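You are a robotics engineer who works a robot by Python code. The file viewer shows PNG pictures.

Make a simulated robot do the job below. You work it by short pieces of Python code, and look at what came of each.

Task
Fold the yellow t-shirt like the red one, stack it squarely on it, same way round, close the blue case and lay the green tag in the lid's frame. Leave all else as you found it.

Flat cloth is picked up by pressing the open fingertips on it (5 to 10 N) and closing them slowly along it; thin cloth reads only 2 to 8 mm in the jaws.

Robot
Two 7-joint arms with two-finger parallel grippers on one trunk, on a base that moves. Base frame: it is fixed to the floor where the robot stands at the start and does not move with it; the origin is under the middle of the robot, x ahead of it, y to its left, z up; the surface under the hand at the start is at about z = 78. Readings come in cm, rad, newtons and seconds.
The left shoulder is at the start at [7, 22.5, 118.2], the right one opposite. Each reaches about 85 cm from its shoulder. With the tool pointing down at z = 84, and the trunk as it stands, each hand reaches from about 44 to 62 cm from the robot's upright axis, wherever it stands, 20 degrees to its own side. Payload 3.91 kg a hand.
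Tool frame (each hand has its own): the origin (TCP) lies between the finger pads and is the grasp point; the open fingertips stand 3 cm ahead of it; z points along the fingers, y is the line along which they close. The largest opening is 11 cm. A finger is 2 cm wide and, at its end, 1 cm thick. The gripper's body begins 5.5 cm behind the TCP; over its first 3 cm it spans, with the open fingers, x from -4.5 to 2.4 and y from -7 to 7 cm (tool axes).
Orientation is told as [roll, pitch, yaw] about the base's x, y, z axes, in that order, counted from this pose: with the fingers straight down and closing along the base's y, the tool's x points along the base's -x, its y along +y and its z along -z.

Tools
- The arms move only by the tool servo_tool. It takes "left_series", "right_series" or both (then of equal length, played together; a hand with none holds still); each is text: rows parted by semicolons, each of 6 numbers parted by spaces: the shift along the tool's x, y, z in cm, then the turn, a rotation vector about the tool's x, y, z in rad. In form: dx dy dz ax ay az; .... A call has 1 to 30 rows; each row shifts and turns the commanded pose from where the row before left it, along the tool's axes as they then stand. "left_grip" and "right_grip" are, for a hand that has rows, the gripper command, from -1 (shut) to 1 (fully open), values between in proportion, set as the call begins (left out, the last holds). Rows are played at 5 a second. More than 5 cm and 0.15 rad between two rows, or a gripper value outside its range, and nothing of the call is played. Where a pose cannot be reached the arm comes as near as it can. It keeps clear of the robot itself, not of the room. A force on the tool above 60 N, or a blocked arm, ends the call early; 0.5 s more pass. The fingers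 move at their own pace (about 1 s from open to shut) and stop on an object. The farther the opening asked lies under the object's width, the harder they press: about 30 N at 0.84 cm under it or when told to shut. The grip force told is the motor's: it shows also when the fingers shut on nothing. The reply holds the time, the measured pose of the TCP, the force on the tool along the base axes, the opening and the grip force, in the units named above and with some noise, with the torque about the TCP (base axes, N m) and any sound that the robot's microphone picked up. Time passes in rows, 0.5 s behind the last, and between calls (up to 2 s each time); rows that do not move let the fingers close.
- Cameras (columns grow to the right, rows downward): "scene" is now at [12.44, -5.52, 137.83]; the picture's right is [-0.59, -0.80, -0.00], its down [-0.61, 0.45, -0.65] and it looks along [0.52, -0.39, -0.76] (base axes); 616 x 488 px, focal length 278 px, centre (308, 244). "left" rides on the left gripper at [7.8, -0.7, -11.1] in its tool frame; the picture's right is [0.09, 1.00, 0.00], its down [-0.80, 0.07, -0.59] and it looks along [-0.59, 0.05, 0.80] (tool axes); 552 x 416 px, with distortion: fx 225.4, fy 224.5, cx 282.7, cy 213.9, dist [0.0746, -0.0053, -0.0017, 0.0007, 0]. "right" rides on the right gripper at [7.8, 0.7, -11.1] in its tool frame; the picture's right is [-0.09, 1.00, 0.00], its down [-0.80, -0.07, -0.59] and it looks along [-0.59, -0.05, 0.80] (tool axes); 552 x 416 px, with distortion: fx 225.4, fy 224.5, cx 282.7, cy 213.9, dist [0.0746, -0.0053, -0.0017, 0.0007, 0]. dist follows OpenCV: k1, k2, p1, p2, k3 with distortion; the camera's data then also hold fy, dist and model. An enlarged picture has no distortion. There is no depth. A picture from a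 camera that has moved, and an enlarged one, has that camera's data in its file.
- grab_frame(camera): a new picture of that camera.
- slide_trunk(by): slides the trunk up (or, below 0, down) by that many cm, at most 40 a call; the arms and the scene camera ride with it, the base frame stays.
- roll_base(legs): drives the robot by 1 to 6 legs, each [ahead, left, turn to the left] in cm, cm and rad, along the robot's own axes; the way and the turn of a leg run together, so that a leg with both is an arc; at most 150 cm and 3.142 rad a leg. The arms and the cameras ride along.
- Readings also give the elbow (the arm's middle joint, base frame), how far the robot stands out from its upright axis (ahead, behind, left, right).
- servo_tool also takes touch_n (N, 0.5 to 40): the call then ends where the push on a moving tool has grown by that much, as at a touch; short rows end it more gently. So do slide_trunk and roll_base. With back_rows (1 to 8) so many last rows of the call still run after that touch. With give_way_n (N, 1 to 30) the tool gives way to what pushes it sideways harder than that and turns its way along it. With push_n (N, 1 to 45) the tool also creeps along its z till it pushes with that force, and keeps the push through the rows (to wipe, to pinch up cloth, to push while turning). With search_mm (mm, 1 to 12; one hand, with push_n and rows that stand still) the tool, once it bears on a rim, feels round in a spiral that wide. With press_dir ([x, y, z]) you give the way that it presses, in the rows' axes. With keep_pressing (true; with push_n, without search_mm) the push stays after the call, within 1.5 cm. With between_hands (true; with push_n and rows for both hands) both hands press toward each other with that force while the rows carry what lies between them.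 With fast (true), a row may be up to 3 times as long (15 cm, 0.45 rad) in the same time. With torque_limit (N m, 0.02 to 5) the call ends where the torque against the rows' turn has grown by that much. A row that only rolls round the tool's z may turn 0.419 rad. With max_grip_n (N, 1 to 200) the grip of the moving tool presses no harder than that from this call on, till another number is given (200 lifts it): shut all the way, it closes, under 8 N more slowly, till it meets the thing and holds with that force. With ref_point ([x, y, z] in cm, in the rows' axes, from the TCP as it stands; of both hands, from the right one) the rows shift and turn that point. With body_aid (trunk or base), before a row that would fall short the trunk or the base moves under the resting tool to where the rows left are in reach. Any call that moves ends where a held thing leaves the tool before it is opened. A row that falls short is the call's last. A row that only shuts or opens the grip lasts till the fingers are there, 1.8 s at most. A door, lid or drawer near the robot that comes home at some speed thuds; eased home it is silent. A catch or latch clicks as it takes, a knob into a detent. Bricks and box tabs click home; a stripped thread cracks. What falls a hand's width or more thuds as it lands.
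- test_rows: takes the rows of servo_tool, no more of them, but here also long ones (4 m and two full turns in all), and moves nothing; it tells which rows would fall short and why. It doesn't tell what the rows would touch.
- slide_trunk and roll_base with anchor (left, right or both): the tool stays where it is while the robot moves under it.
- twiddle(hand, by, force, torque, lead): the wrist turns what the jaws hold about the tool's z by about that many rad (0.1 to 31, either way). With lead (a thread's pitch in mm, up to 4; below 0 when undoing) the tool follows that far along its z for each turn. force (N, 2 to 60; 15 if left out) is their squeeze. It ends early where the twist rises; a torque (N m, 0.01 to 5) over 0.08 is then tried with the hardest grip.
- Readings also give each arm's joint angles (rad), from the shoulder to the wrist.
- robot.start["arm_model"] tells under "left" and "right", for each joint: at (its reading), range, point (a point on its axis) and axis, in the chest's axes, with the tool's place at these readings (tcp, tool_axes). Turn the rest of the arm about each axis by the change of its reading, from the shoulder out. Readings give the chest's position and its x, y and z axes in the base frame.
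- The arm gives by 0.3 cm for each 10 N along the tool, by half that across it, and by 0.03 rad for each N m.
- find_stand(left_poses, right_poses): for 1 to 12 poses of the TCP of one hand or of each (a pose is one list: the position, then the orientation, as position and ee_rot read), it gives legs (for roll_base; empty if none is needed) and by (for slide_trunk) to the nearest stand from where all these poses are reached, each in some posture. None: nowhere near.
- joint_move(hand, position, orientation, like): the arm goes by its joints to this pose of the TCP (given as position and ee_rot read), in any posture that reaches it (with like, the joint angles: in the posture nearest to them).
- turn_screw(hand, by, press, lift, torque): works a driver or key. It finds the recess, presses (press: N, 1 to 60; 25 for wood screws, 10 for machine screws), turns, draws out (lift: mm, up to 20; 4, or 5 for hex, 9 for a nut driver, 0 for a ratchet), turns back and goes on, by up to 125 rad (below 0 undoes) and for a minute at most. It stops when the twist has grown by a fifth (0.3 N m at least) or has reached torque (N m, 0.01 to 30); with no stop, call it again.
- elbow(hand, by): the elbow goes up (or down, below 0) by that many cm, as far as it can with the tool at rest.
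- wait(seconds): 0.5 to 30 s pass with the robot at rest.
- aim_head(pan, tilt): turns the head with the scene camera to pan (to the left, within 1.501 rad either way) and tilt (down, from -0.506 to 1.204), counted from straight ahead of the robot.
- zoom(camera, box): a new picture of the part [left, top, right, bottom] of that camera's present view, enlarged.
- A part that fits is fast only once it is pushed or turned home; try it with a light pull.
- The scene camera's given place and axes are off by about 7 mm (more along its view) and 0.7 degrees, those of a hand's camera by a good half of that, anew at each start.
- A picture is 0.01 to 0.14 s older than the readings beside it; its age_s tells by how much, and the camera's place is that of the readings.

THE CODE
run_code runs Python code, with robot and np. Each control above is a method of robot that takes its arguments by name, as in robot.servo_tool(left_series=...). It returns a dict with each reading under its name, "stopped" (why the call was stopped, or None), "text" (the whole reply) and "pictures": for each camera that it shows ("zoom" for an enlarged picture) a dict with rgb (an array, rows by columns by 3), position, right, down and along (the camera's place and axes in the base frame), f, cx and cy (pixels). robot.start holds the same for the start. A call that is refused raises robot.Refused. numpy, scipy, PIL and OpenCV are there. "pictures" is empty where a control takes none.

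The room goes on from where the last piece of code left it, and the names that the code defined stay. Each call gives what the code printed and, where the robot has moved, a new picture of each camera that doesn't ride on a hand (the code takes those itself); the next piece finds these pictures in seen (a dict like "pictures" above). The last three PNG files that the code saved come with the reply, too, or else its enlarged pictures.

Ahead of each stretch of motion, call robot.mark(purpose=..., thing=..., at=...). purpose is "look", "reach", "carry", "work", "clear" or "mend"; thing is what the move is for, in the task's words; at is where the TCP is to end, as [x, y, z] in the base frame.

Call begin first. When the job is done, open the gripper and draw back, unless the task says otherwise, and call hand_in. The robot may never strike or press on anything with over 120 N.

Request:
begin()

```text
The code runs in /workdir/runs/start0.
clock: 0.0
left_position: [37.17, -5.48, 103.7]
left_ee_rot: [0.002, 0.002, -0.002]
left_wrist_force: [0.0, 0.0, 0.0]
left_wrist_torque: [0.0, 0.0, 0.0]
left_grip_width: 11.0
left_gripper_force: 0.1
left_joint angles: [2.667, -0.077, -2.224, 1.92, -0.48, 0.801, -2.625]
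left_elbow: [21.7, 18.6, 144.2]
right_position: [35.7, -49.97, 104.99]
right_ee_rot: [0.002, 0.002, -0.002]
right_wrist_force: [0.0, 0.0, 0.0]
right_wrist_torque: [0.0, 0.0, 0.0]
right_grip_width: 11.0
right_gripper_force: 0.0
right_joint angles: [0.138, 2.25, -0.272, 1.88, -1.246, 0.604, 1.84]
right_elbow: [6.4, -46.2, 136.7]
trunk travel left (down, up): [-67.7, 26.3]
robot x, y, heading: [-0.05, 0.14, -0.002]
stands out: [42.0, 26.0, 28.0, 57.0]
chest position: [0.34, -0.27, 118.19]
chest axes: [[1.0, 0.0, -0.0028], [0.0, 1.0, 0.0023], [0.0028, -0.0023, 1.0]]
head pan, tilt: [-0.635, 0.859]
at 0 s; pictures: scene
```

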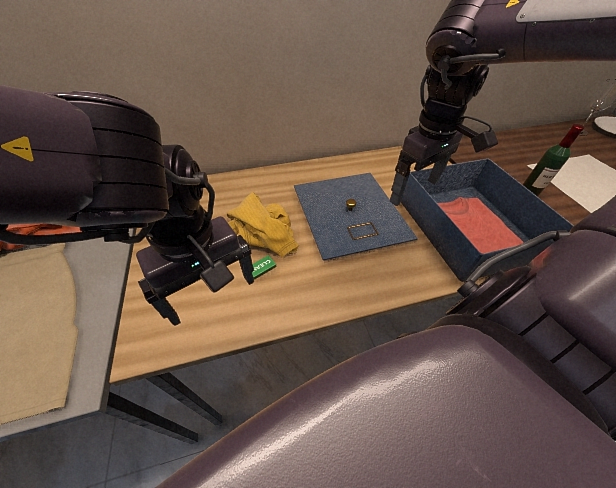

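```python
from PIL import Image
import json
print(robot.start.keys())
for k,v in robot.start.items():
    if k not in('pictures',): print(k, v)
def save(p,name,s=1):
    im=Image.fromarray(p['rgb'])
    if s!=1: im=im.resize((int(im.width*s),int(im.height*s)),Image.LANCZOS)
    im.save(name)
P0=robot.start['pictures']['scene']
print({k:v for k,v in P0.items() if k!='rgb'})
z=robot.zoom(camera='scene',box=[200,150,430,310])['pictures']['zoom']; save(z,'z1.png')
print({k:v for k,v in z.items() if k!='rgb'})
L=robot.grab_frame(camera='left')['pictures']['left']; save(L,'l.png',2)
R=robot.grab_frame(camera='right')['pictures']['right']; save(R,'r.png',2)
print({k:v for k,v in L.items() if k!='rgb'})
```

```text
dict_keys(['stopped', 'text', 'clock', 'left_position', 'left_ee_rot', 'left_wrist_force', 'left_wrist_torque', 'left_grip_width', 'left_gripper_force', 'left_joint angles', 'left_elbow', 'right_position', 'right_ee_rot', 'right_wrist_force', 'right_wrist_torque', 'right_grip_width', 'right_gripper_force', 'right_joint angles', 'right_elbow', 'trunk travel left (down, up)', 'robot x, y, heading', 'stands out', 'chest position', 'chest axes', 'head pan, tilt', 'pictures', 'arm_model'])
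stopped None
text clock: 0.0
left_position: [37.17, -5.48, 103.7]
left_ee_rot: [0.002, 0.002, -0.002]
left_wrist_force: [0.0, 0.0, 0.0]
left_wrist_torque: [0.0, 0.0, 0.0]
left_grip_width: 11.0
left_gripper_force: 0.1
left_joint angles: [2.667, -0.077, -2.224, 1.92, -0.48, 0.801, -2.625]
left_elbow: [21.7, 18.6, 144.2]
right_position: [35.7, -49.97, 104.99]
right_ee_rot: [0.002, 0.002, -0.002]
right_wrist_force: [0.0, 0.0, 0.0]
right_wrist_torque: [0.0, 0.0, 0.0]
right_grip_width: 11.0
right_gripper_force: 0.0
right_joint angles: [0.138, 2.25, -0.272, 1.88, -1.246, 0.604, 1.84]
right_elbow: [6.4, -46.2, 136.7]
trunk travel left (down, up): [-67.7, 26.3]
robot x, y, heading: [-0.05, 0.14, -0.002]
stands out: [42.0, 26.0, 28.0, 57.0]
chest position: [0.34, -0.27, 118.19]
chest axes: [[1.0, 0.0, -0.0028], [0.0, 1.0, 0.0023], [0.0028, -0.0023, 1.0]]
head pan, tilt: [-0.635, 0.859]
clock 0.0
left_position [37.17, -5.48, 103.7]
left_ee_rot [0.002, 0.002, -0.002]
left_wrist_force [0.0, 0.0, 0.0]
left_wrist_torque [0.0, 0.0, 0.0]
left_grip_width 11.0
left_gripper_force 0.1
left_joint angles [2.667, -0.077, -2.224, 1.92, -0.48, 0.801, -2.625]
left_elbow [21.7, 18.6, 144.2]
right_position [35.7, -49.97, 104.99]
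right_ee_rot [0.002, 0.002, -0.002]
right_wrist_force [0.0, 0.0, 0.0]
right_wrist_torque [0.0, 0.0, 0.0]
right_grip_width 11.0
right_gripper_force 0.0
right_joint angles [0.138, 2.25, -0.272, 1.88, -1.246, 0.604, 1.84]
right_elbow [6.4, -46.2, 136.7]
trunk travel left (down, up) [-67.7, 26.3]
robot x, y, heading [-0.05, 0.14, -0.002]
stands out [42.0, 26.0, 28.0, 57.0]
chest position [0.34, -0.27, 118.19]
chest axes [[1.0, 0.0, -0.0028], [0.0, 1.0, 0.0023], [0.0028, -0.0023, 1.0]]
head pan, tilt [-0.635, 0.859]
arm_model {'left': {'at': [2.66704, -0.07714, -2.22337, 1.92073, -0.48049, 0.80093, -2.62445], 'range': [[-1.15192, 2.96706], [-0.40143, 2.56563], [-2.56563, 2.56563], [0.03491, 2.51327], [-1.46608, 1.46608], [-2.00713, 2.00713], [-3.00197, 3.00197]], 'point': [[6.66, 15.78, 0.0], [6.66, 22.78, -0.01], [10.74, 22.1, 7.98], [21.28, 18.94, 25.98], [31.79, -2.24, 9.95], [36.49, -4.93, 4.76], [36.52, -4.95, -0.74]], 'axis': [[0.0, -1.0, 0.0023], [-0.8908, 0.0011, 0.4543], [-0.453, 0.075, -0.8884], [0.7291, 0.6046, -0.3207], [-0.6014, 0.3423, -0.7219], [0.4955, 0.8686, -0.001], [-0.0044, 0.0036, 1.0]], 'slides': [False, False, False, False, False, False, False], 'tcp': [36.58, -5.0, -14.24], 'tool_axes': [[-1.0, 0.0014, -0.0044], [0.0014, 1.0, -0.0036], [0.0044, -0.0036, -1.0]]}, 'right': {'at': [0.13806, 2.24886, -0.27279, 1.88042, -1.24617, 0.60441, 1.8401], 'range': [[-1.15192, 2.96706], [-0.40143, 2.56563], [-2.56563, 2.56563], [0.03491, 2.51327], [-1.46608, 1.46608], [-2.00713, 2.00713], [-3.00197, 3.00197]], 'point': [[6.66, -15.22, 0.07], [6.66, -22.22, 0.09], [5.87, -29.22, 5.7], [5.99, -45.88, 18.63], [33.87, -45.31, 12.41], [35.02, -49.43, 6.25], [35.04, -49.45, 0.75]], 'axis': [[0.0, -1.0, 0.0023], [-0.9901, -0.0003, -0.1404], [-0.0881, -0.7773, 0.6229], [0.1615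, 0.6059, 0.7789], [0.2157, -0.7919, 0.5713], [0.9642, 0.265, 0.0033], [0.0042, -0.0027, -1.0]], 'slides': [False, False, False, False, False, False, False], 'tcp': [35.1, -49.48, -12.75], 'tool_axes': [[-1.0, 0.0011, -0.0042], [0.0011, 1.0, -0.0027], [0.0042, -0.0027, -1.0]]}}
{'position': array([ 12.44,  -5.52, 137.83]), 'right': array([-5.935e-01, -8.049e-01, -2.000e-04]), 'down': array([-0.6112,  0.4508, -0.6506]), 'along': array([ 0.5237, -0.386 , -0.7594]), 'f': 278.5, 'cx': 308.0, 'cy': 244.0, 'age_s': 0.032}
{'position': array([ 12.44,  -5.52, 137.83]), 'right': array([-5.935e-01, -8.049e-01, -2.000e-04]), 'down': array([-0.6112,  0.4508, -0.6506]), 'along': array([ 0.5237, -0.386 , -0.7594]), 'f': 746.0, 'cx': 289.3, 'cy': 281.5, 'age_s': 0.032}
{'position': array([ 29.22,  -6.16, 114.84]), 'right': array([-8.660e-02,  9.962e-01,  6.000e-04]), 'down': array([0.8008, 0.0693, 0.5949]), 'along': array([ 0.5926,  0.052 , -0.8038]), 'f': 225.4, 'cx': 282.7, 'cy': 213.9, 'fy': 224.5, 'dist': array([ 0.0746, -0.0053, -0.0017,  0.0007,  0.    ]), 'model': 'radial', 'age_s': 0.031}
at 0 s; pictures: z1.png, l.png, r.png
```

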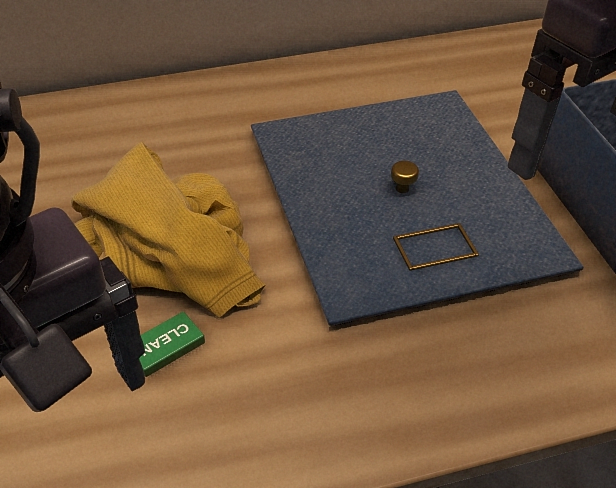

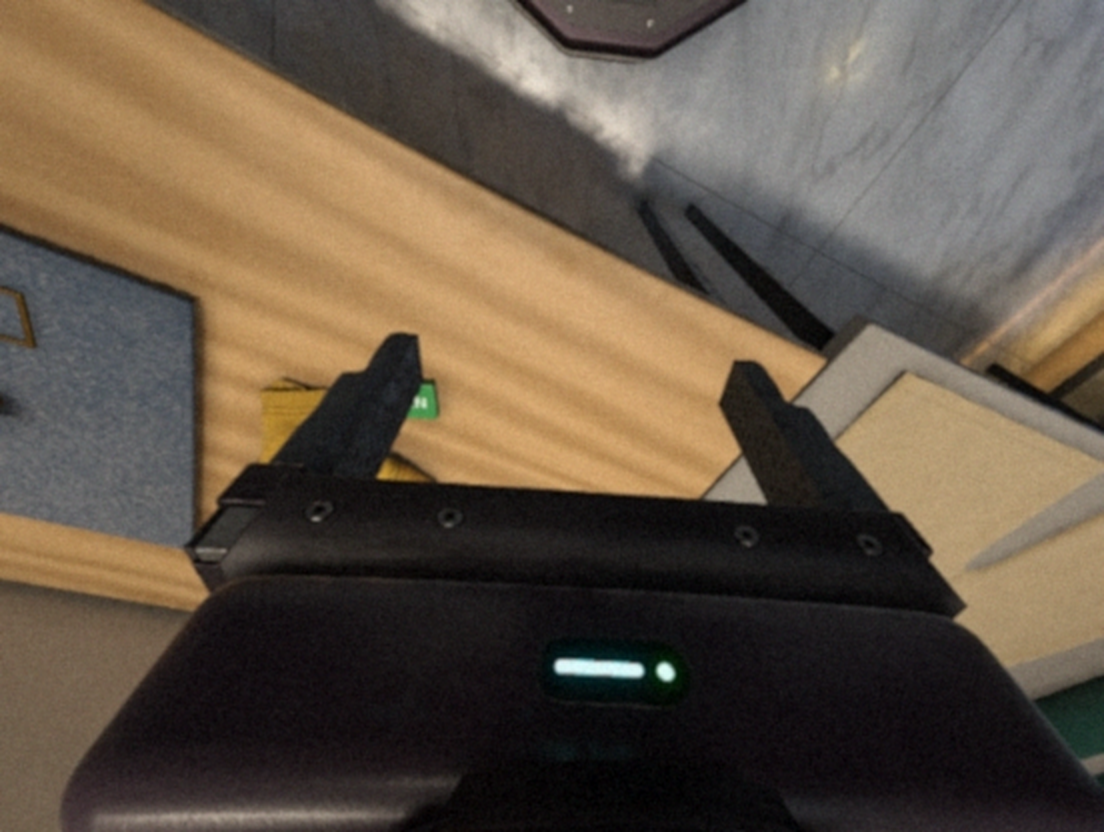

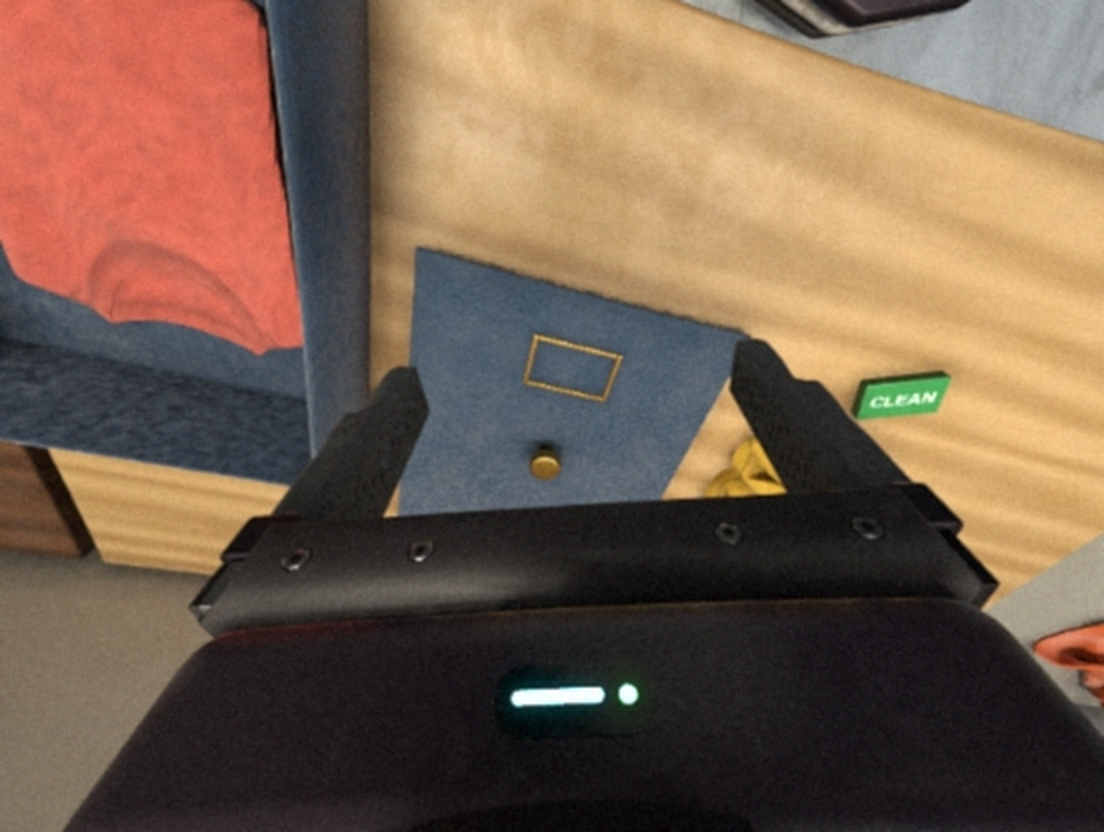

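```python
import cv2
from scipy.spatial.transform import Rotation as Rot
def ray(p,u,v):
    if 'dist' in p and p.get('dist') is not None:
        K=np.array([[p['f'],0,p['cx']],[0,p.get('fy',p['f']),p['cy']],[0,0,1]])
        x,y=cv2.undistortPoints(np.array([[[u,v]]],float),K,np.array(p['dist'],float))[0,0]
    else:
        x=(u-p['cx'])/p['f']; y=(v-p['cy'])/p['f']
    d=np.array(p['right'])*x+np.array(p['down'])*y+np.array(p['along'])
    return np.array(p['position'],float),d/np.linalg.norm(d)
def px2(p,u,v,z=78):
    o,d=ray(p,u,v); return o+d*(z-o[2])/d[2]
def proj(p,X):
    X=np.asarray(X,float).reshape(-1,3)-np.array(p['position'])
    a=X@np.array(p['along']); x=X@np.array(p['right'])/a; y=X@np.array(p['down'])/a
    if 'dist' in p and p.get('dist') is not None:
        k1,k2,p1,p2,k3=p['dist']; r2=x*x+y*y; f=1+k1*r2+k2*r2*r2+k3*r2**3
        x,y=x*f+2*p1*x*y+p2*(r2+2*x*x), y*f+p1*(r2+2*y*y)+2*p2*x*y
        bad=r2>4
    else: bad=np.zeros(len(a),bool)
    u=p['cx']+p['f']*x; v=p['cy']+p.get('fy',p['f'])*y
    u[(a<=0)|bad]=-1e4
    return np.c_[u,v]
def tri(obs):
    A=np.zeros((3,3)); b=np.zeros(3)
    for p,u,v in obs:
        o,d=ray(p,u,v); M=np.eye(3)-np.outer(d,d); A+=M; b+=M@o
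    X=np.linalg.solve(A,b)
    return X,[round(float(np.linalg.norm(np.cross(X-ray(p,u,v)[0],ray(p,u,v)[1]))),2) for p,u,v in obs]
def ortho(p,x0,x1,y0,y1,z=78,s=8,name=None,grid=10):
    # x up, y left
    H=int((x1-x0)*s); W=int((y1-y0)*s)
    xs=x1-(np.arange(H)+.5)/s; ys=y1-(np.arange(W)+.5)/s
    Y,X=np.meshgrid(ys,xs)
    uv=proj(p,np.c_[X.ravel(),Y.ravel(),np.full(X.size,z)]).astype(np.float32).reshape(H,W,2)
    im=cv2.remap(np.ascontiguousarray(p['rgb']),uv[...,0],uv[...,1],cv2.INTER_CUBIC)
    if grid:
        ov=im.copy()
        for x in range(int(np.ceil(x0/grid)*grid),int(x1)+1,grid):
            r=int((x1-x)*s); cv2.line(ov,(0,r),(W,r),(255,255,255),1)
        for y in range(int(np.ceil(y0/grid)*grid),int(y1)+1,grid):
            c=int((y1-y)*s); cv2.line(ov,(c,0),(c,H),(255,255,255),1)
        im=cv2.addWeighted(ov,.3,im,.7,0)
        for x in range(int(np.ceil(x0/grid)*grid),int(x1)+1,grid):
            cv2.putText(im,str(x),(2,int((x1-x)*s)-2),0,.45,(0,255,255),1)
        for y in range(int(np.ceil(y0/grid)*grid),int(y1)+1,grid):
            cv2.putText(im,str(y),(int((y1-y)*s)+2,12),0,.45,(0,255,255),1)
    if name: Image.fromarray(im).save(name)
    return im
S0=robot.grab_frame(camera='scene')['pictures']['scene']
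ortho(S0,-10,110,-130,50,78,6,'o.png')
zc=robot.zoom(camera='scene',box=[390,135,590,295])['pictures']['zoom']; save(zc,'z2.png',2)
zl=robot.zoom(camera='scene',box=[0,200,300,440])['pictures']['zoom']; save(zl,'z3.png',1.5)
```

```text
at 0 s; pictures: o.png, z2.png, z3.png
```

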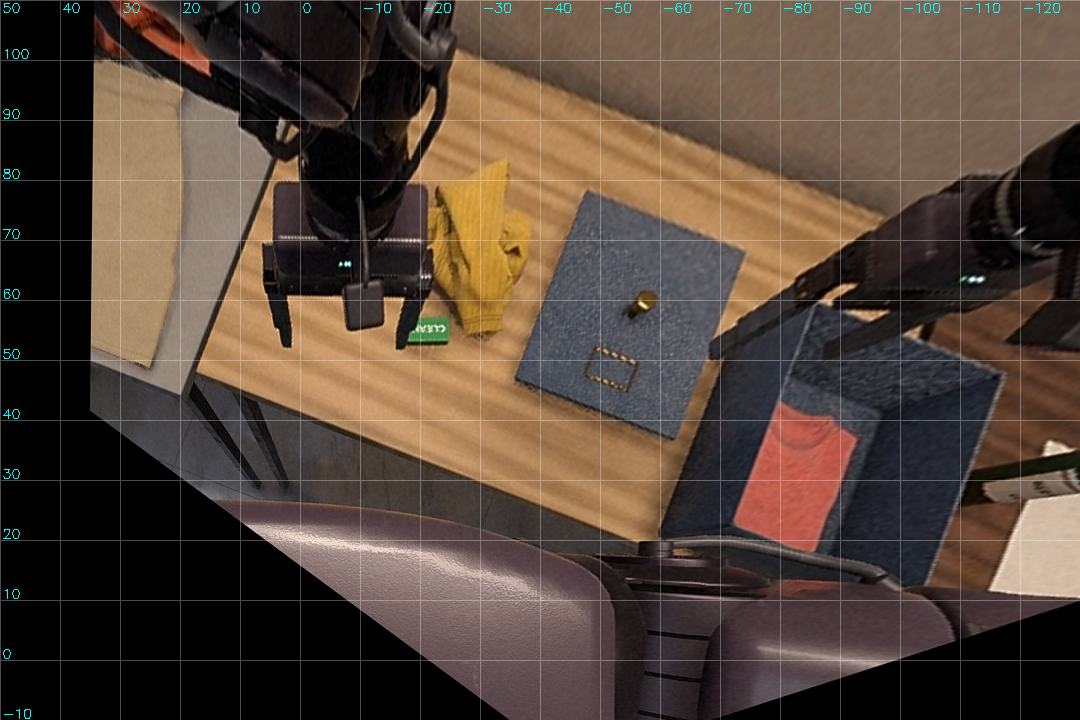

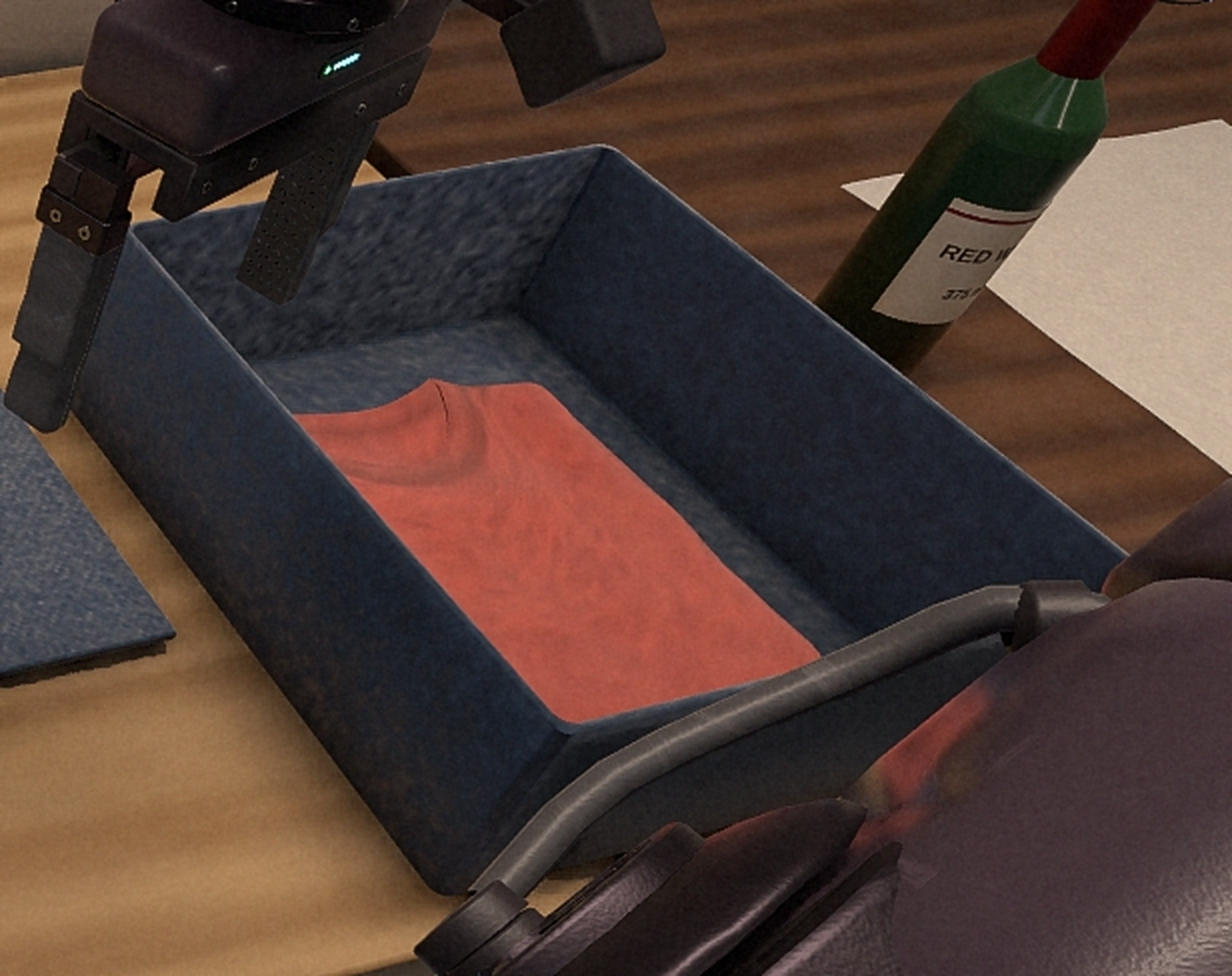

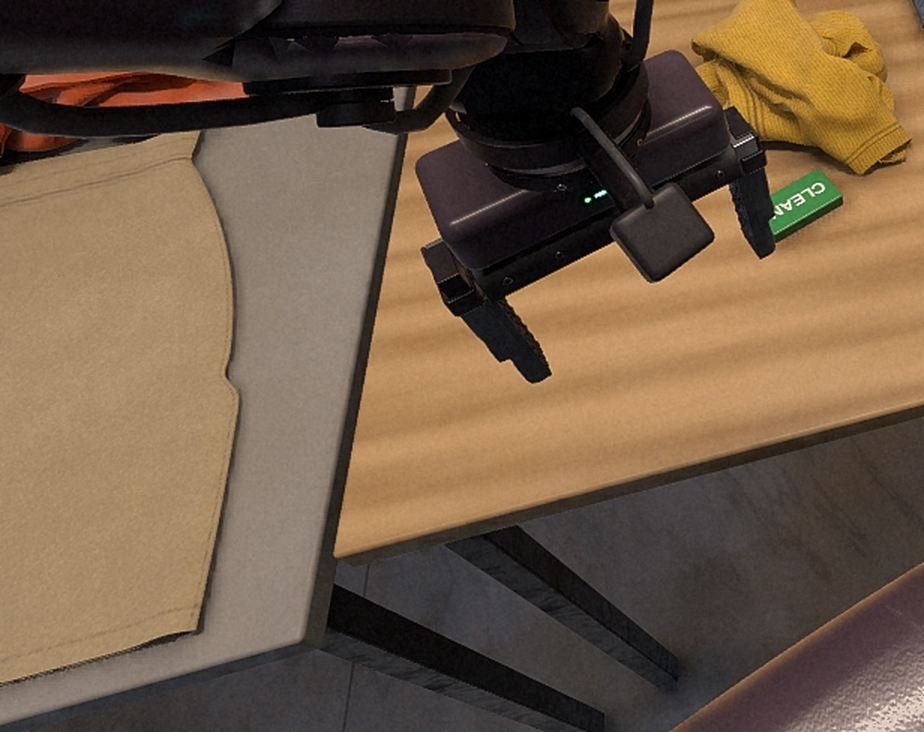

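```python
zr=robot.zoom(camera='right',box=[0,0,260,196])['pictures']['zoom']; save(zr,'z1.png',2)
zy=robot.zoom(camera='scene',box=[210,185,310,265])['pictures']['zoom']; save(zy,'z2.png',2)
zc2=robot.zoom(camera='scene',box=[430,185,535,268])['pictures']['zoom']; save(zc2,'z3.png',2)
```

```text
at 0 s; pictures: z1.png, z2.png, z3.png
```

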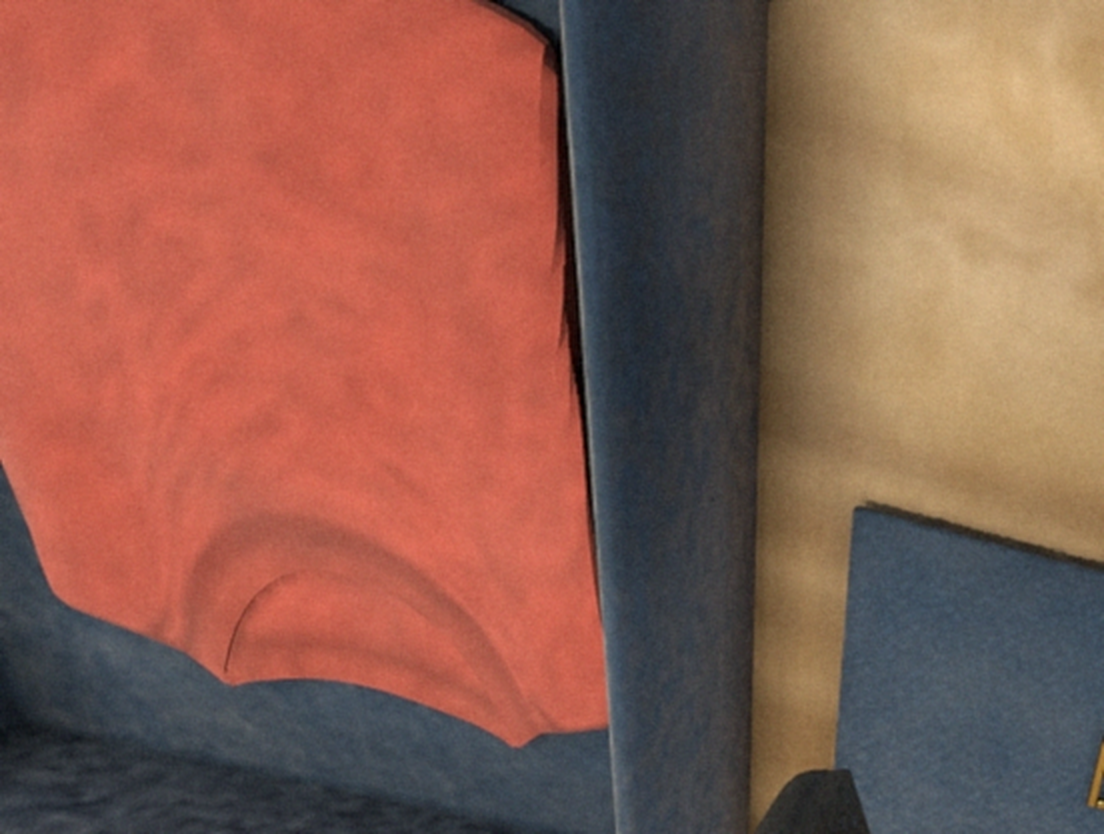

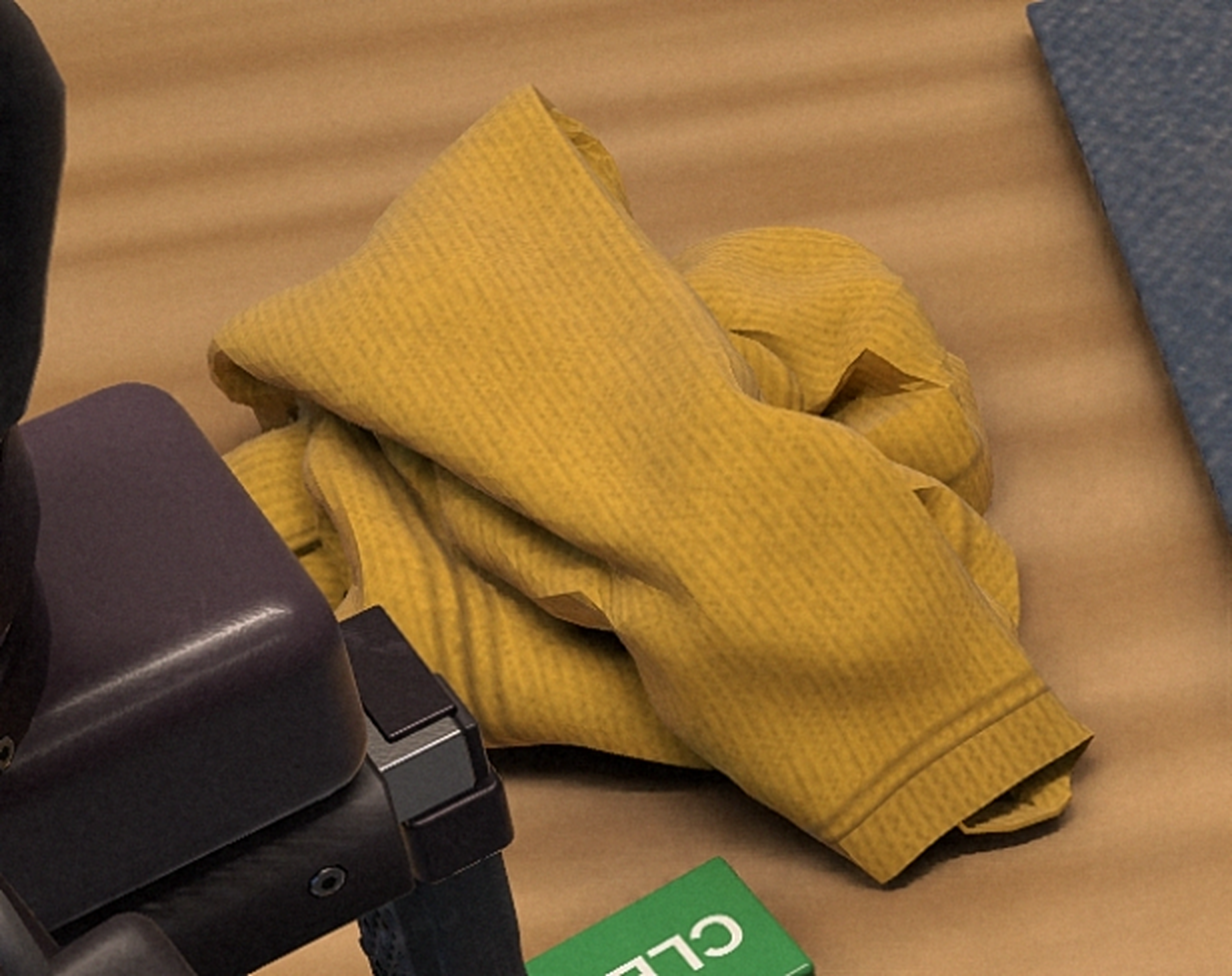

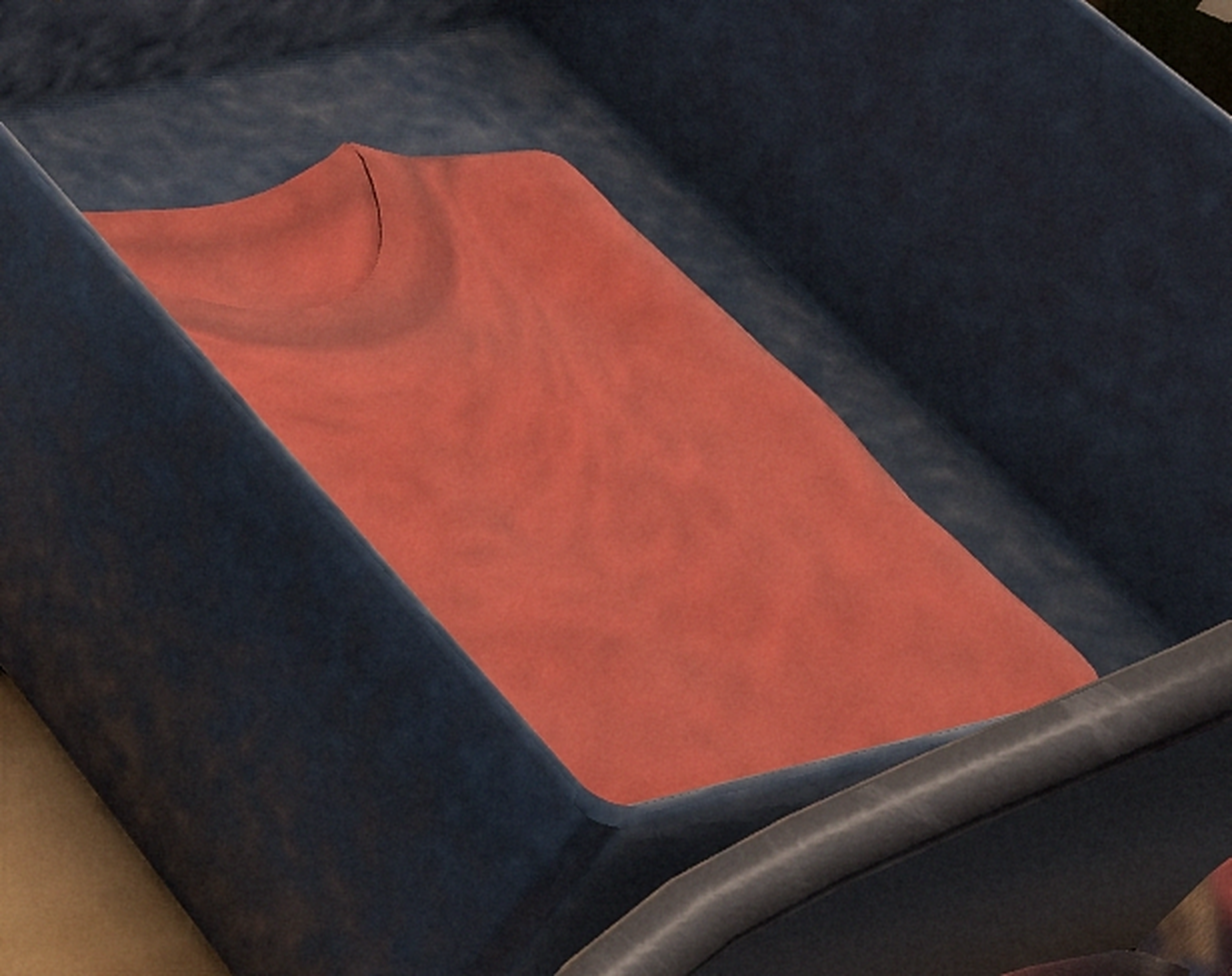

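```python
# red collar tips: zc2 (x2) and zr (x2)
print('collar tip R',tri([(zc2,354/2,143/2),(zr,229/2,685/2)]))
print('shoulder R',tri([(zc2,555/2,152/2),(zr,55/2,597/2)]))
print('lid corner near right',tri([(z,583,269),(zr,855/2,507/2)]))
print('lid corner near left',tri([(z,330,325),(L,197/2,298/2),(R,750/2,335/2)]))
print('knob',tri([(z,405,169),(R,545/2,467/2)]))
for nm,a,b in [('fr nl',(410,269),(623,356)),('fr nr',(478,255),(536,335)),('fr fr',(460,224),(526,382)),('fr fl',(394,237),(607,400))]:
    print(nm,tri([(z,*a),(R,b[0]/2,b[1]/2)]))
print('tag',tri([(z,186,313),(R,857/2,419/2)]), tri([(z,204,335),(R,863/2,381/2)]))
# table edge
e1=px2(zl,336/1.5,556/1.5); e2=px2(S0,450,293); print(e1,e2, np.degrees(np.arctan2(e1[0]-e2[0],e1[1]-e2[1])))
print(px2(zl,411/1.5,130/1.5,78))
AM=robot.start['arm_model']
def fk(hand,q):
    m=AM[hand]; Rm=np.eye(3); t=np.zeros(3); pts=[];axs=[]
    for i in range(7):
        a=np.array(m['axis'][i]); a=a/np.linalg.norm(a); p=np.array(m['point'][i])
        pts.append(Rm@p+t); axs.append(Rm@a)
        Ri=Rot.from_rotvec(a*(q[i]-m['at'][i])).as_matrix()
        t=Rm@(p-Ri@p)+t; Rm=Rm@Ri
    return Rm@np.array(m['tcp'])+t, Rm@np.array(m['tool_axes']).T, np.array(pts), np.array(axs)
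for h in ('left','right'):
    p,Rm,pts,axs=fk(h,np.zeros(7)); print(h,p.round(1),'\n',Rm.round(2),'\n',pts.round(1),'\n',axs.round(2))
```

```text
collar tip R (array([ 41.85589629, -91.65229017,  75.64112788]), [0.5, 0.5])
shoulder R (array([ 38.12243641, -97.12801029,  74.85261766]), [0.2, 0.2])
lid corner near right (array([ 36.59184799, -61.88887887,  78.39713244]), [0.31, 0.31])
lid corner near left (array([ 46.20158672, -34.75064539,  78.73649841]), [0.62, 0.75, 0.54])
knob (array([ 56.3505226 , -53.73688017,  83.05240559]), [0.41, 0.41])
fr nl (array([ 46.50469586, -45.85637718,  80.32715175]), [0.37, 0.37])
fr nr (array([ 43.99962207, -53.26694887,  79.88812608]), [0.4, 0.4])
fr fr (array([ 48.20223804, -54.68060699,  80.39487586]), [0.46, 0.46])
fr fl (array([ 50.74565695, -47.40206249,  80.64491839]), [0.39, 0.39])
tag (array([ 55.1943222 , -24.22654577,  80.49729798]), [0.39, 0.39]) (array([ 51.85271512, -24.33929113,  79.86112151]), [0.02, 0.02])
[47.92387692 17.11798124 78.        ] [ 20.21361285 -54.60985762  78.        ] 21.122797623457142
[83.34081604  3.37444729 78.        ]
left [  6.9  22.6 -85. ] 
 [[-1. -0.  0.]
 [-0.  1. -0.]
 [-0. -0. -1.]] 
 [[  6.7  15.8   0. ]
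 [  6.7  22.8  -0. ]
 [  6.7  22.8  -9. ]
 [  8.7  22.7 -30. ]
 [  6.8  22.6 -58.5]
 [  6.8  22.6 -66. ]
 [  6.9  22.6 -71.5]] 
 [[ 0. -1.  0.]
 [ 1.  0.  0.]
 [-0.  0.  1.]
 [ 0. -1.  0.]
 [ 1.  0.  0.]
 [ 0. -1.  0.]
 [-0.  0.  1.]]
right [  6.9 -22.4 -84.9] 
 [[-1. -0.  0.]
 [-0.  1. -0.]
 [-0. -0. -1.]] 
 [[  6.7 -15.2   0.1]
 [  6.7 -22.2   0.1]
 [  6.7 -22.2  -8.9]
 [  8.8 -22.3 -29.9]
 [  6.8 -22.4 -58.4]
 [  6.9 -22.4 -65.9]
 [  6.9 -22.4 -71.4]] 
 [[ 0. -1.  0.]
 [-1.  0. -0.]
 [ 0. -0. -1.]
 [ 0. -1.  0.]
 [-1. -0. -0.]
 [ 0. -1.  0.]
 [ 0. -0. -1.]]
at 0 s; pictures: none, as the robot has not moved
```

```python
from scipy.optimize import least_squares
R0=np.diag([-1.,1,-1])
def Rrpy(r): return Rot.from_euler('xyz',r).as_matrix()@R0
def rpy(Rm): return Rot.from_matrix(Rm@R0.T).as_euler('xyz')
def ik(hand,p,Rm,q0,iters=60):
    lo,hi=np.array(AM[hand]['range']).T; q=np.array(q0,float)
    for it in range(iters):
        pp,RR,pts,axs=fk(hand,q)
        e=np.r_[(p-pp),20*Rot.from_matrix(Rm@RR.T).as_rotvec()]
        if np.linalg.norm(e)<.05: break
        J=np.r_[np.cross(axs,pp-pts).T,20*axs.T]
        free=np.ones(7,bool)
        for _ in range(3):
            Jf=J*free
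            dq=Jf.T@np.linalg.solve(Jf@Jf.T+4*np.eye(6),e)
            bl=((q<=lo+.031)&(dq<0))|((q>=hi-.031)&(dq>0))
            if not bl.any(): break
            free&=~bl
        dq*=min(1,.3/max(1e-9,abs(dq).max()))
        q=np.clip(q+dq,lo+.03,hi-.03)
    return q,np.linalg.norm(e)
import time
t0=time.time()
qR=np.array(AM['right']['at'])
for dz in (-37,-27,-45):
  print('tcp z rel chest',dz)
  for x in range(70,20,-5):
    s=''
    for y in range(25,-65,-5):
        q,e=ik('right',np.array([x,y,dz],float),R0,qR,40)
        s+= ' #' if e<.3 else ' .'
    print(x,s)
print(time.time()-t0)
```

```text
tcp z rel chest -37
70  . . . . . . . . . . . . . . . . . .
65  . . . . . . . . . . . . . . . . . .
60  . . . . . . . . . . . . . . . . . .
55  . . . . . . . . . . . . . . . . . .
50  . . . . . . . . . . . # # # # # . .
45  . . . . . . . . . . # # # # # # # #
40  . . . . . . . . . # # # # # # # # #
35  . . . . . . . . . # # # # # # # # #
30  . . . . . . . . . # # # # # # # # #
25  . . . . . . . . . # # # # # # # # #
tcp z rel chest -27
70  . . . . . . . . . . . . . . . . . .
65  . . . . . . . . . . . . . . . . . .
60  . . . . . . . . . . . . . . . . . .
55  . . . . . . . . . . . # # # # # # .
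50  . . . . . . . . . # # # # # # # # #
45  . . . . . . . . . # # # # # # # # #
40  . . . . . . . . # # # # # # # # # #
35  . . . . . . . . . # # # # # # # # #
30  . . . . . . . . . # # # # # # # # #
25  . . . . . . . . . . . . . # # # # #
tcp z rel chest -45
70  . . . . . . . . . . . . . . . . . .
65  . . . . . . . . . . . . . . . . . .
60  . . . . . . . . . . . . . . . . . .
55  . . . . . . . . . . . . . . . . . .
50  . . . . . . . . . . . . . . . . . .
45  . . . . . . . . . . . . . . . . . .
40  . . . . . . . . . . . . . . . . . .
35  . . . . . . . . . . . . # # # # # #
30  . . . . . . . . . . # # # # # # # #
25  . . . . . . . . . # # # # # # # # #
3.7737581729888916
at 0 s; pictures: none, as the robot has not moved
```

```python
def ik2(hand,p,Rm,q0,w=0.0):
    lo,hi=np.array(AM[hand]['range']).T
    q0=np.clip(q0,lo+.031,hi-.031)
    def f(q):
        pp,RR,pts,axs=fk(hand,q)
        return np.r_[(pp-p),20*Rot.from_matrix(RR@Rm.T).as_rotvec(),w*(q-q0)]
    def J(q):
        pp,RR,pts,axs=fk(hand,q)
        return np.r_[np.cross(axs,pp-pts).T,20*axs.T,w*np.eye(7)]
    r=least_squares(f,q0,J,bounds=(lo+.03,hi-.03),max_nfev=40,xtol=1e-4,ftol=1e-4)
    return r.x,np.linalg.norm(r.fun[:6])
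qd=np.array([0.4,0.3,0,1.3,0,-1.6,0])
print(fk('right',qd)[:2])
t0=time.time()
for seed,nm in ((qd,'down'),(qR,'up')):
 for dz in (-27,-37,-47,-55):
  print(nm,'tcp z rel chest',dz)
  for x in range(75,15,-5):
    s=''
    for y in range(25,-65,-5):
        q,e=ik2('right',np.array([x,y,dz],float),R0,seed)
        s+= ' #' if e<.3 else ' .'
    print(x,s)
print(time.time()-t0)
```

```text
(array([ 57.12105862, -39.94752739, -40.37096449]), array([[-0.98955657,  0.11579399,  0.08594356],
       [ 0.0870043 ,  0.95468201, -0.28464352],
       [-0.11500822, -0.27419429, -0.95478621]]))
down tcp z rel chest -27
75  . . . . . . . . . . . . . . . . . .
70  . . . . . . # # # # # # # # . . . .
65  . . . . # # # # # # # # # # # # . .
60  . . . . # # # . . . . . . # # # # #
55  . . . . # . . . . . . . . . . # # #
50  . . . . . . . . . . . . . . . . . #
45  . . . . . . . . . . . . . . . . . .
40  . . . . . . . . . . . . . . . . . .
35  . . . . . . . . . . . . . . . . . .
30  . . . . . . . . . . . . . . . . . .
25  . . . . . . . . . . . . . . . . . .
20  . . . . . . . . . . . . . . . . . .
down tcp z rel chest -37
75  . . . . . . . . . . . . . . . . . .
70  . . . . . . . . # # # # . . . . . .
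65  . . . . . # # # # # # # # # # . . .
60  . . . . # # # # # # # # # # # # # .
55  . . . . # # # # # # # # # # # # # #
50  . . . # # # # # # # # # # # # # # #
45  . . # # # # # # # # # # # # # # # #
40  . . # # # # # # # # # # # # # # # #
35  . # # # # # # # # # # # # # # # # #
30  . # # # # # # # # # # # # # # # # #
25  . # # # # # # # # # # # # # # # # #
20  . # # # # # # # . . . . # # # # # #
down tcp z rel chest -47
75  . . . . . . . . . . . . . . . . . .
70  . . . . . . . . . . . . . . . . . .
65  . . . . . . . # # # # # # . . . . .
60  . . . . # # # # # # # # # # # # . .
55  . . . # # # # # # # # # # # # # # .
50  . . . # # # # # # # # # # # # # # #
45  . . # # # # # # # # # # # # # # # #
40  . . # # # # # # # # # # # # # # # #
35  . # # # # # # # # # # # # # # # # #
30  . # # # # # # # # # # # # # # # # #
25  . # # # # # # # # # # # # # # # # #
20  # # # # # # # # # # # # # # # # # #
down tcp z rel chest -55
75  . . . . . . . . . . . . . . . . . .
70  . . . . . . . . . . . . . . . . . .
65  . . . . . . . . . . . . . . . . . .
60  . . . . . . . # # # # # # . . . . .
55  . . . . # # # # # # # # # # # # . .
50  . . . # # # # # # # # # # # # # # .
45  . . . # # # # # # # # # # # # # # #
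40  . . # # # # # # # # # # # # # # # #
35  . . # # # # # # # # # # # # # # # #
30  . # # # # # # # # # # # # # # # # #
25  . # # # # # # # # # # # # # # # # #
20  . # # # # # # # # # # # # # # # # #
up tcp z rel chest -27
75  . . . . . . . . . . . . . . . . . .
70  . . . . . . . . . . . . . . . . . .
65  . . . . . . . . . . . . . . . . . .
60  . . . . . . . . . . . . . . . . . .
55  . . . . . . . . . . . # # # # # # .
50  . . . . . . . . . # # # # # # # # #
45  . . . . . . . . . # # # # # # # # #
40  . . . . . . . . # # # # # # # # # #
35  . . . . . . . . . # # # # # # # # #
30  . . . . . . . . . # # # # # # # # #
25  . . . . . . . . . . . . . # # # # #
20  . . . . . . . . . . . . . . # # # #
up tcp z rel chest -37
75  . . . . . . . . . . . . . . . . . .
70  . . . . . . . . . . . . . . . . . .
65  . . . . . . . . . . . . . . . . . .
60  . . . . . . . . . . . . . . . . . .
55  . . . . . . . . . . . . . . . . . #
50  . . . . . . . . . . . # # # # # . #
45  . . . . . . . . . . # # # # # # # #
40  . . . . . . . . . # # # # # # # # #
35  . . . . . . . . . # # # # # # # # #
30  . . . . . . . . # # # # # # # # # #
25  . . . . # . . . . # # # # # # # # #
20  . # # # # . . . . . . . # # # # # #
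up tcp z rel chest -47
75  . . . . . . . . . . . . . . . . . .
70  . . . . . . . . . . . . . . . . . .
65  . . . . . . . . . . . . . . . . . .
60  . . . . . . . . . . . . # # # # . .
55  . . . . . . . . . . . . # # # . # .
50  . . . . . . . . . . . # # # # . # #
45  . . . . . . . . . . # # . . . . # #
40  . . . . . . . . . # # # # . . . # #
35  . . . . . # # # # # # # # # # # # #
30  . . . # # # # # # # # # # # # # # #
25  . . # # # # # # # # # # # # # # # #
20  # # # # # # # # # # # # # # # # # #
up tcp z rel chest -55
75  . . . . . . . . . . . . . . . . . .
70  . . . . . . . . . . . . . . . . . .
65  . . . . . . . . . . . . . . . . . .
60  . . . . . . . . # # # # # . . . . .
55  . . . . . . . # # # # # # # # # . .
50  . . . . . . # # # # # # # # # # # .
45  . . . . . . # # # # # # # . . # # #
40  . . . . . . . # # # # # # . . # # #
35  . . . # # # # # # # # # # . . # # #
30  . # # # # # # # # # # # # # # # # #
25  . # # # # # # # # # # # # # # # # #
20  . # # # # # # # # # # # # # # # # #
9.031725883483887
at 0 s; pictures: none, as the robot has not moved
```

```python
TH=np.radians(-21.1)
U=np.array([np.cos(TH),np.sin(TH),0]); V=np.array([-np.sin(TH),np.cos(TH),0]); Z=np.array([0,0,1.])
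TB=np.c_[U,V,Z]
def T(p): return (np.asarray(p,float)@TB)      # base -> table
def B(p): return (np.asarray(p,float)@TB.T)    # table -> base
np.set_printoptions(precision=2,suppress=True,linewidth=160)
print('feet',T(px2(zl,678/1.5,678/1.5,0)),T(px2(S0,196,441,0)),T(px2(L,645/2,205/2,0)),T(px2(L,692/2,210/2,0)))
for zz in (10,20,30):
    print('base',zz,[px2(L,a/2,b/2,zz)[:2] for a,b in ((565,52),(660,56),(745,3),(515,3))])
def tp(p):
    q=dict(p)
    for k in ('position','right','down','along'): q[k]=T(p[k])
    return q
def top(p,u0=30,u1=105,v0=-35,v1=45,z=78.5,s=12,name='o.png',grid=5): return ortho(tp(p),u0,u1,v0,v1,z,s,name,grid)
top(S0,30,110,-100,50,78.5,7,'o.png',10)
top(R,30,90,-90,10,79.5,10,'o2.png',10);
print('gray table corner',tri([(zl,305/1.5,640/1.5),(L,868/2,322/2)]))
```

```text
feet [41.72 29.06  0.  ] [37.95 39.81  0.  ] [40.8 30.6  0. ] [37.09 40.86  0.  ]
base 10 [array([25.45, -6.53]), array([24.65, 10.  ]), array([17.55, 22.36]), array([ 20.4 , -15.23])]
base 20 [array([25.81, -6.5 ]), array([25.09,  8.46]), array([18.66, 19.64]), array([ 21.24, -14.36])]
base 30 [array([26.17, -6.46]), array([25.52,  6.92]), array([19.78, 16.92]), array([ 22.08, -13.5 ])]
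gray table corner (array([41.95, 18.17, 81.48]), [0.12, 0.12])
at 0 s; pictures: o.png, o2.png
```

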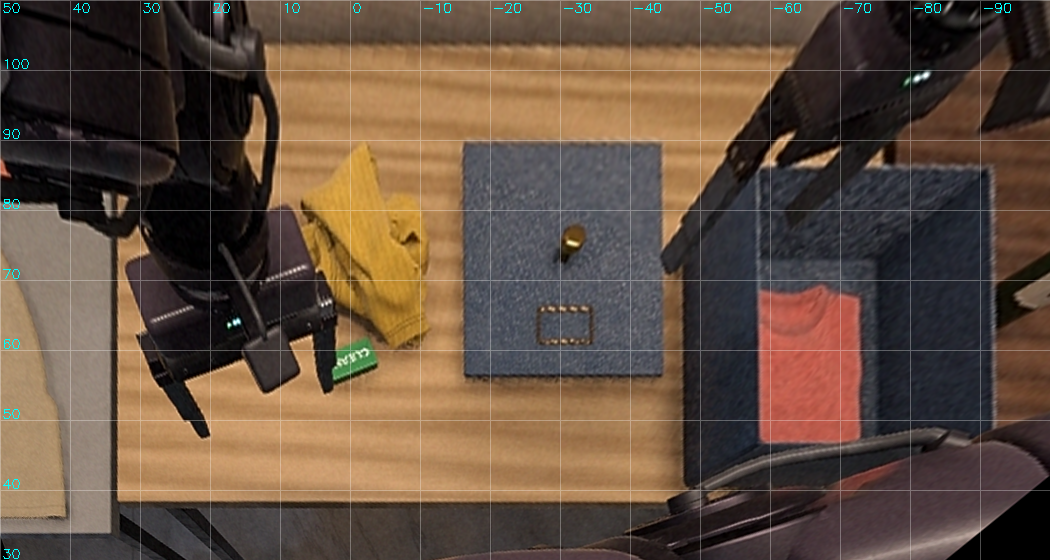

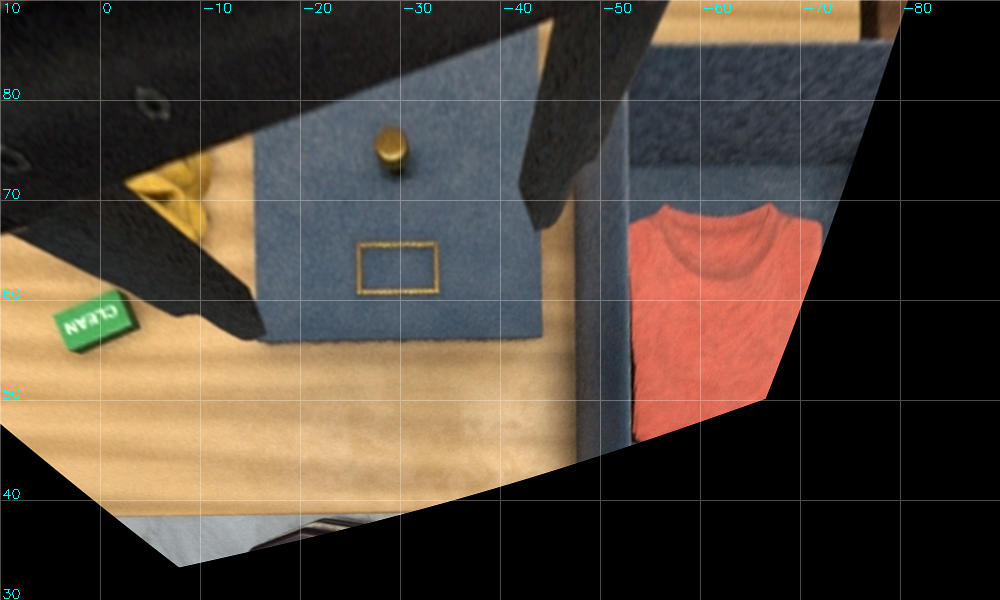

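```python
ST={}
def upd(r,quiet=False):
    ST.update({k:v for k,v in r.items() if k!='pictures'})
    if not quiet: show(r)
    return r
def show(r=None):
    r=r or ST
    for h in ('left','right'):
        if h+'_position' in r:
            e=rpy(TB.T@Rrpy(r[h+'_ee_rot']))
            print(h[0],'T',T(r[h+'_position']),'rpyT',np.degrees(e).round(1),'F',r.get(h+'_wrist_force'),'w',r.get(h+'_grip_width'),'gf',r.get(h+'_gripper_force'),'q',np.array(r.get(h+'_joint angles')))
    ex=[l for l in r['text'].split('\n') if not l.startswith(('left_','right_','chest axes','trunk travel','stands out','head pan'))]
    print(' | '.join(ex),'| stopped:',r.get('stopped'))
upd(robot.start,True)
goal=B([12,5,0]); x,y,hd=ST['robot x, y, heading']
robot.mark(purpose='reach',thing='yellow t-shirt',at=list(B([48,13,118])))
upd(robot.slide_trunk(by=14))
dth=TH-hd
d=np.array([goal[0]-x,goal[1]-y])
# arc: body-frame velocity constant
A=np.array([[np.sin(dth),-(1-np.cos(dth))],[1-np.cos(dth),np.sin(dth)]])/dth
leg=np.linalg.solve(A,d); print(leg,dth)
upd(robot.roll_base(legs=[[float(leg[0]),float(leg[1]),float(dth)]]))
upd(robot.aim_head(pan=0.0,tilt=1.0))
print(T(ST['robot x, y, heading'][:2]+[0]),np.degrees(ST['robot x, y, heading'][2]))
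```

```text
l T [ 36.69   8.23 117.67] rpyT [ 0.1  0.2 21. ] F [-0.6, -1.3, 0.7] w 11.0 gf 0.1 q [ 2.67 -0.08 -2.22  1.92 -0.48  0.81 -2.62]
r T [ 51.36 -33.82 118.89] rpyT [ 0.2  0.2 21. ] F [-0.9, 0.7, -0.1] w 11.0 gf 0.0 q [ 0.14  2.25 -0.27  1.88 -1.25  0.61  1.84]
clock: 2.3 | robot x, y, heading: [-0.05, 0.14, -0.002] | chest position: [0.4, -0.33, 132.13] | stopped: None
[12.86  2.59] -0.36626447217080355
l T [ 49.64  -0.19 117.63] rpyT [0.1 0.3 0.6] F [-0.1, -2.0, 0.6] w 11.0 gf 0.0 q [ 2.67 -0.08 -2.22  1.92 -0.48  0.81 -2.62]
r T [ 48.72 -44.71 118.88] rpyT [0.2 0.3 0.6] F [-1.2, 0.4, 1.1] w 11.0 gf 0.1 q [ 0.14  2.25 -0.27  1.88 -1.25  0.61  1.84]
clock: 4.3 | robot x, y, heading: [13.31, 0.1, -0.357] | chest position: [13.58, -0.32, 132.13] | stopped: None
l T [ 49.51  -0.16 117.67] rpyT [0.1 0.1 0.6] F [0.3, -1.1, 0.4] w 11.0 gf 0.1 q [ 2.67 -0.08 -2.22  1.92 -0.48  0.81 -2.62]
r T [ 48.56 -44.72 118.91] rpyT [0.2 0.2 0.6] F [-0.4, 0.1, 0.1] w 11.0 gf 0.0 q [ 0.14  2.25 -0.27  1.88 -1.25  0.61  1.84]
clock: 5.7 | robot x, y, heading: [13.31, 0.11, -0.357] | chest position: [13.44, -0.25, 132.13] | stopped: None
[12.38  4.89  0.  ] -20.45459328617039
at 6 s; pictures: scene
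```

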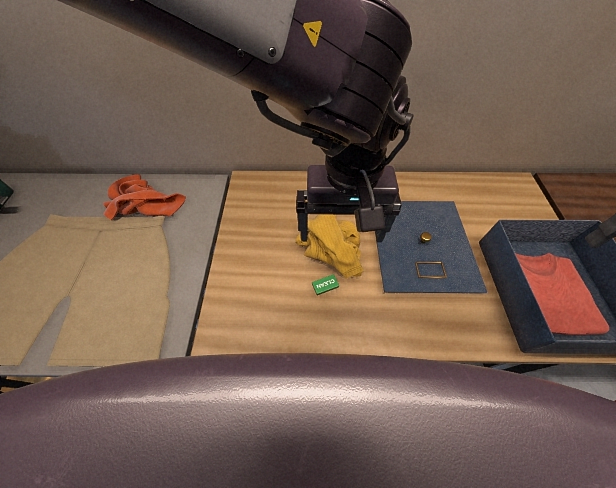

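```python
def grab(c): return robot.grab_frame(camera=c)['pictures'][c]
def zoom(c,box): return robot.zoom(camera=c,box=list(map(float,box)))['pictures']['zoom']
S1=grab('scene'); L1=grab('left'); R1=grab('right')
z1=zoom('scene',[470,210,616,360]); save(z1,'z1.png',2)
z2=zoom('scene',[280,200,400,300]); save(z2,'z2.png',2)
save(R1,'r.png',2)
print({k:v for k,v in S1.items() if k!='rgb'})
```

```text
{'position': array([ 25.44,  -4.78, 150.64]), 'right': array([-0.35, -0.94, -0.  ]), 'down': array([-0.79,  0.3 , -0.54]), 'along': array([ 0.51, -0.19, -0.84]), 'f': 278.5, 'cx': 308.0, 'cy': 244.0, 'age_s': 0.02}
at 6 s; pictures: z1.png, z2.png, r.png
```

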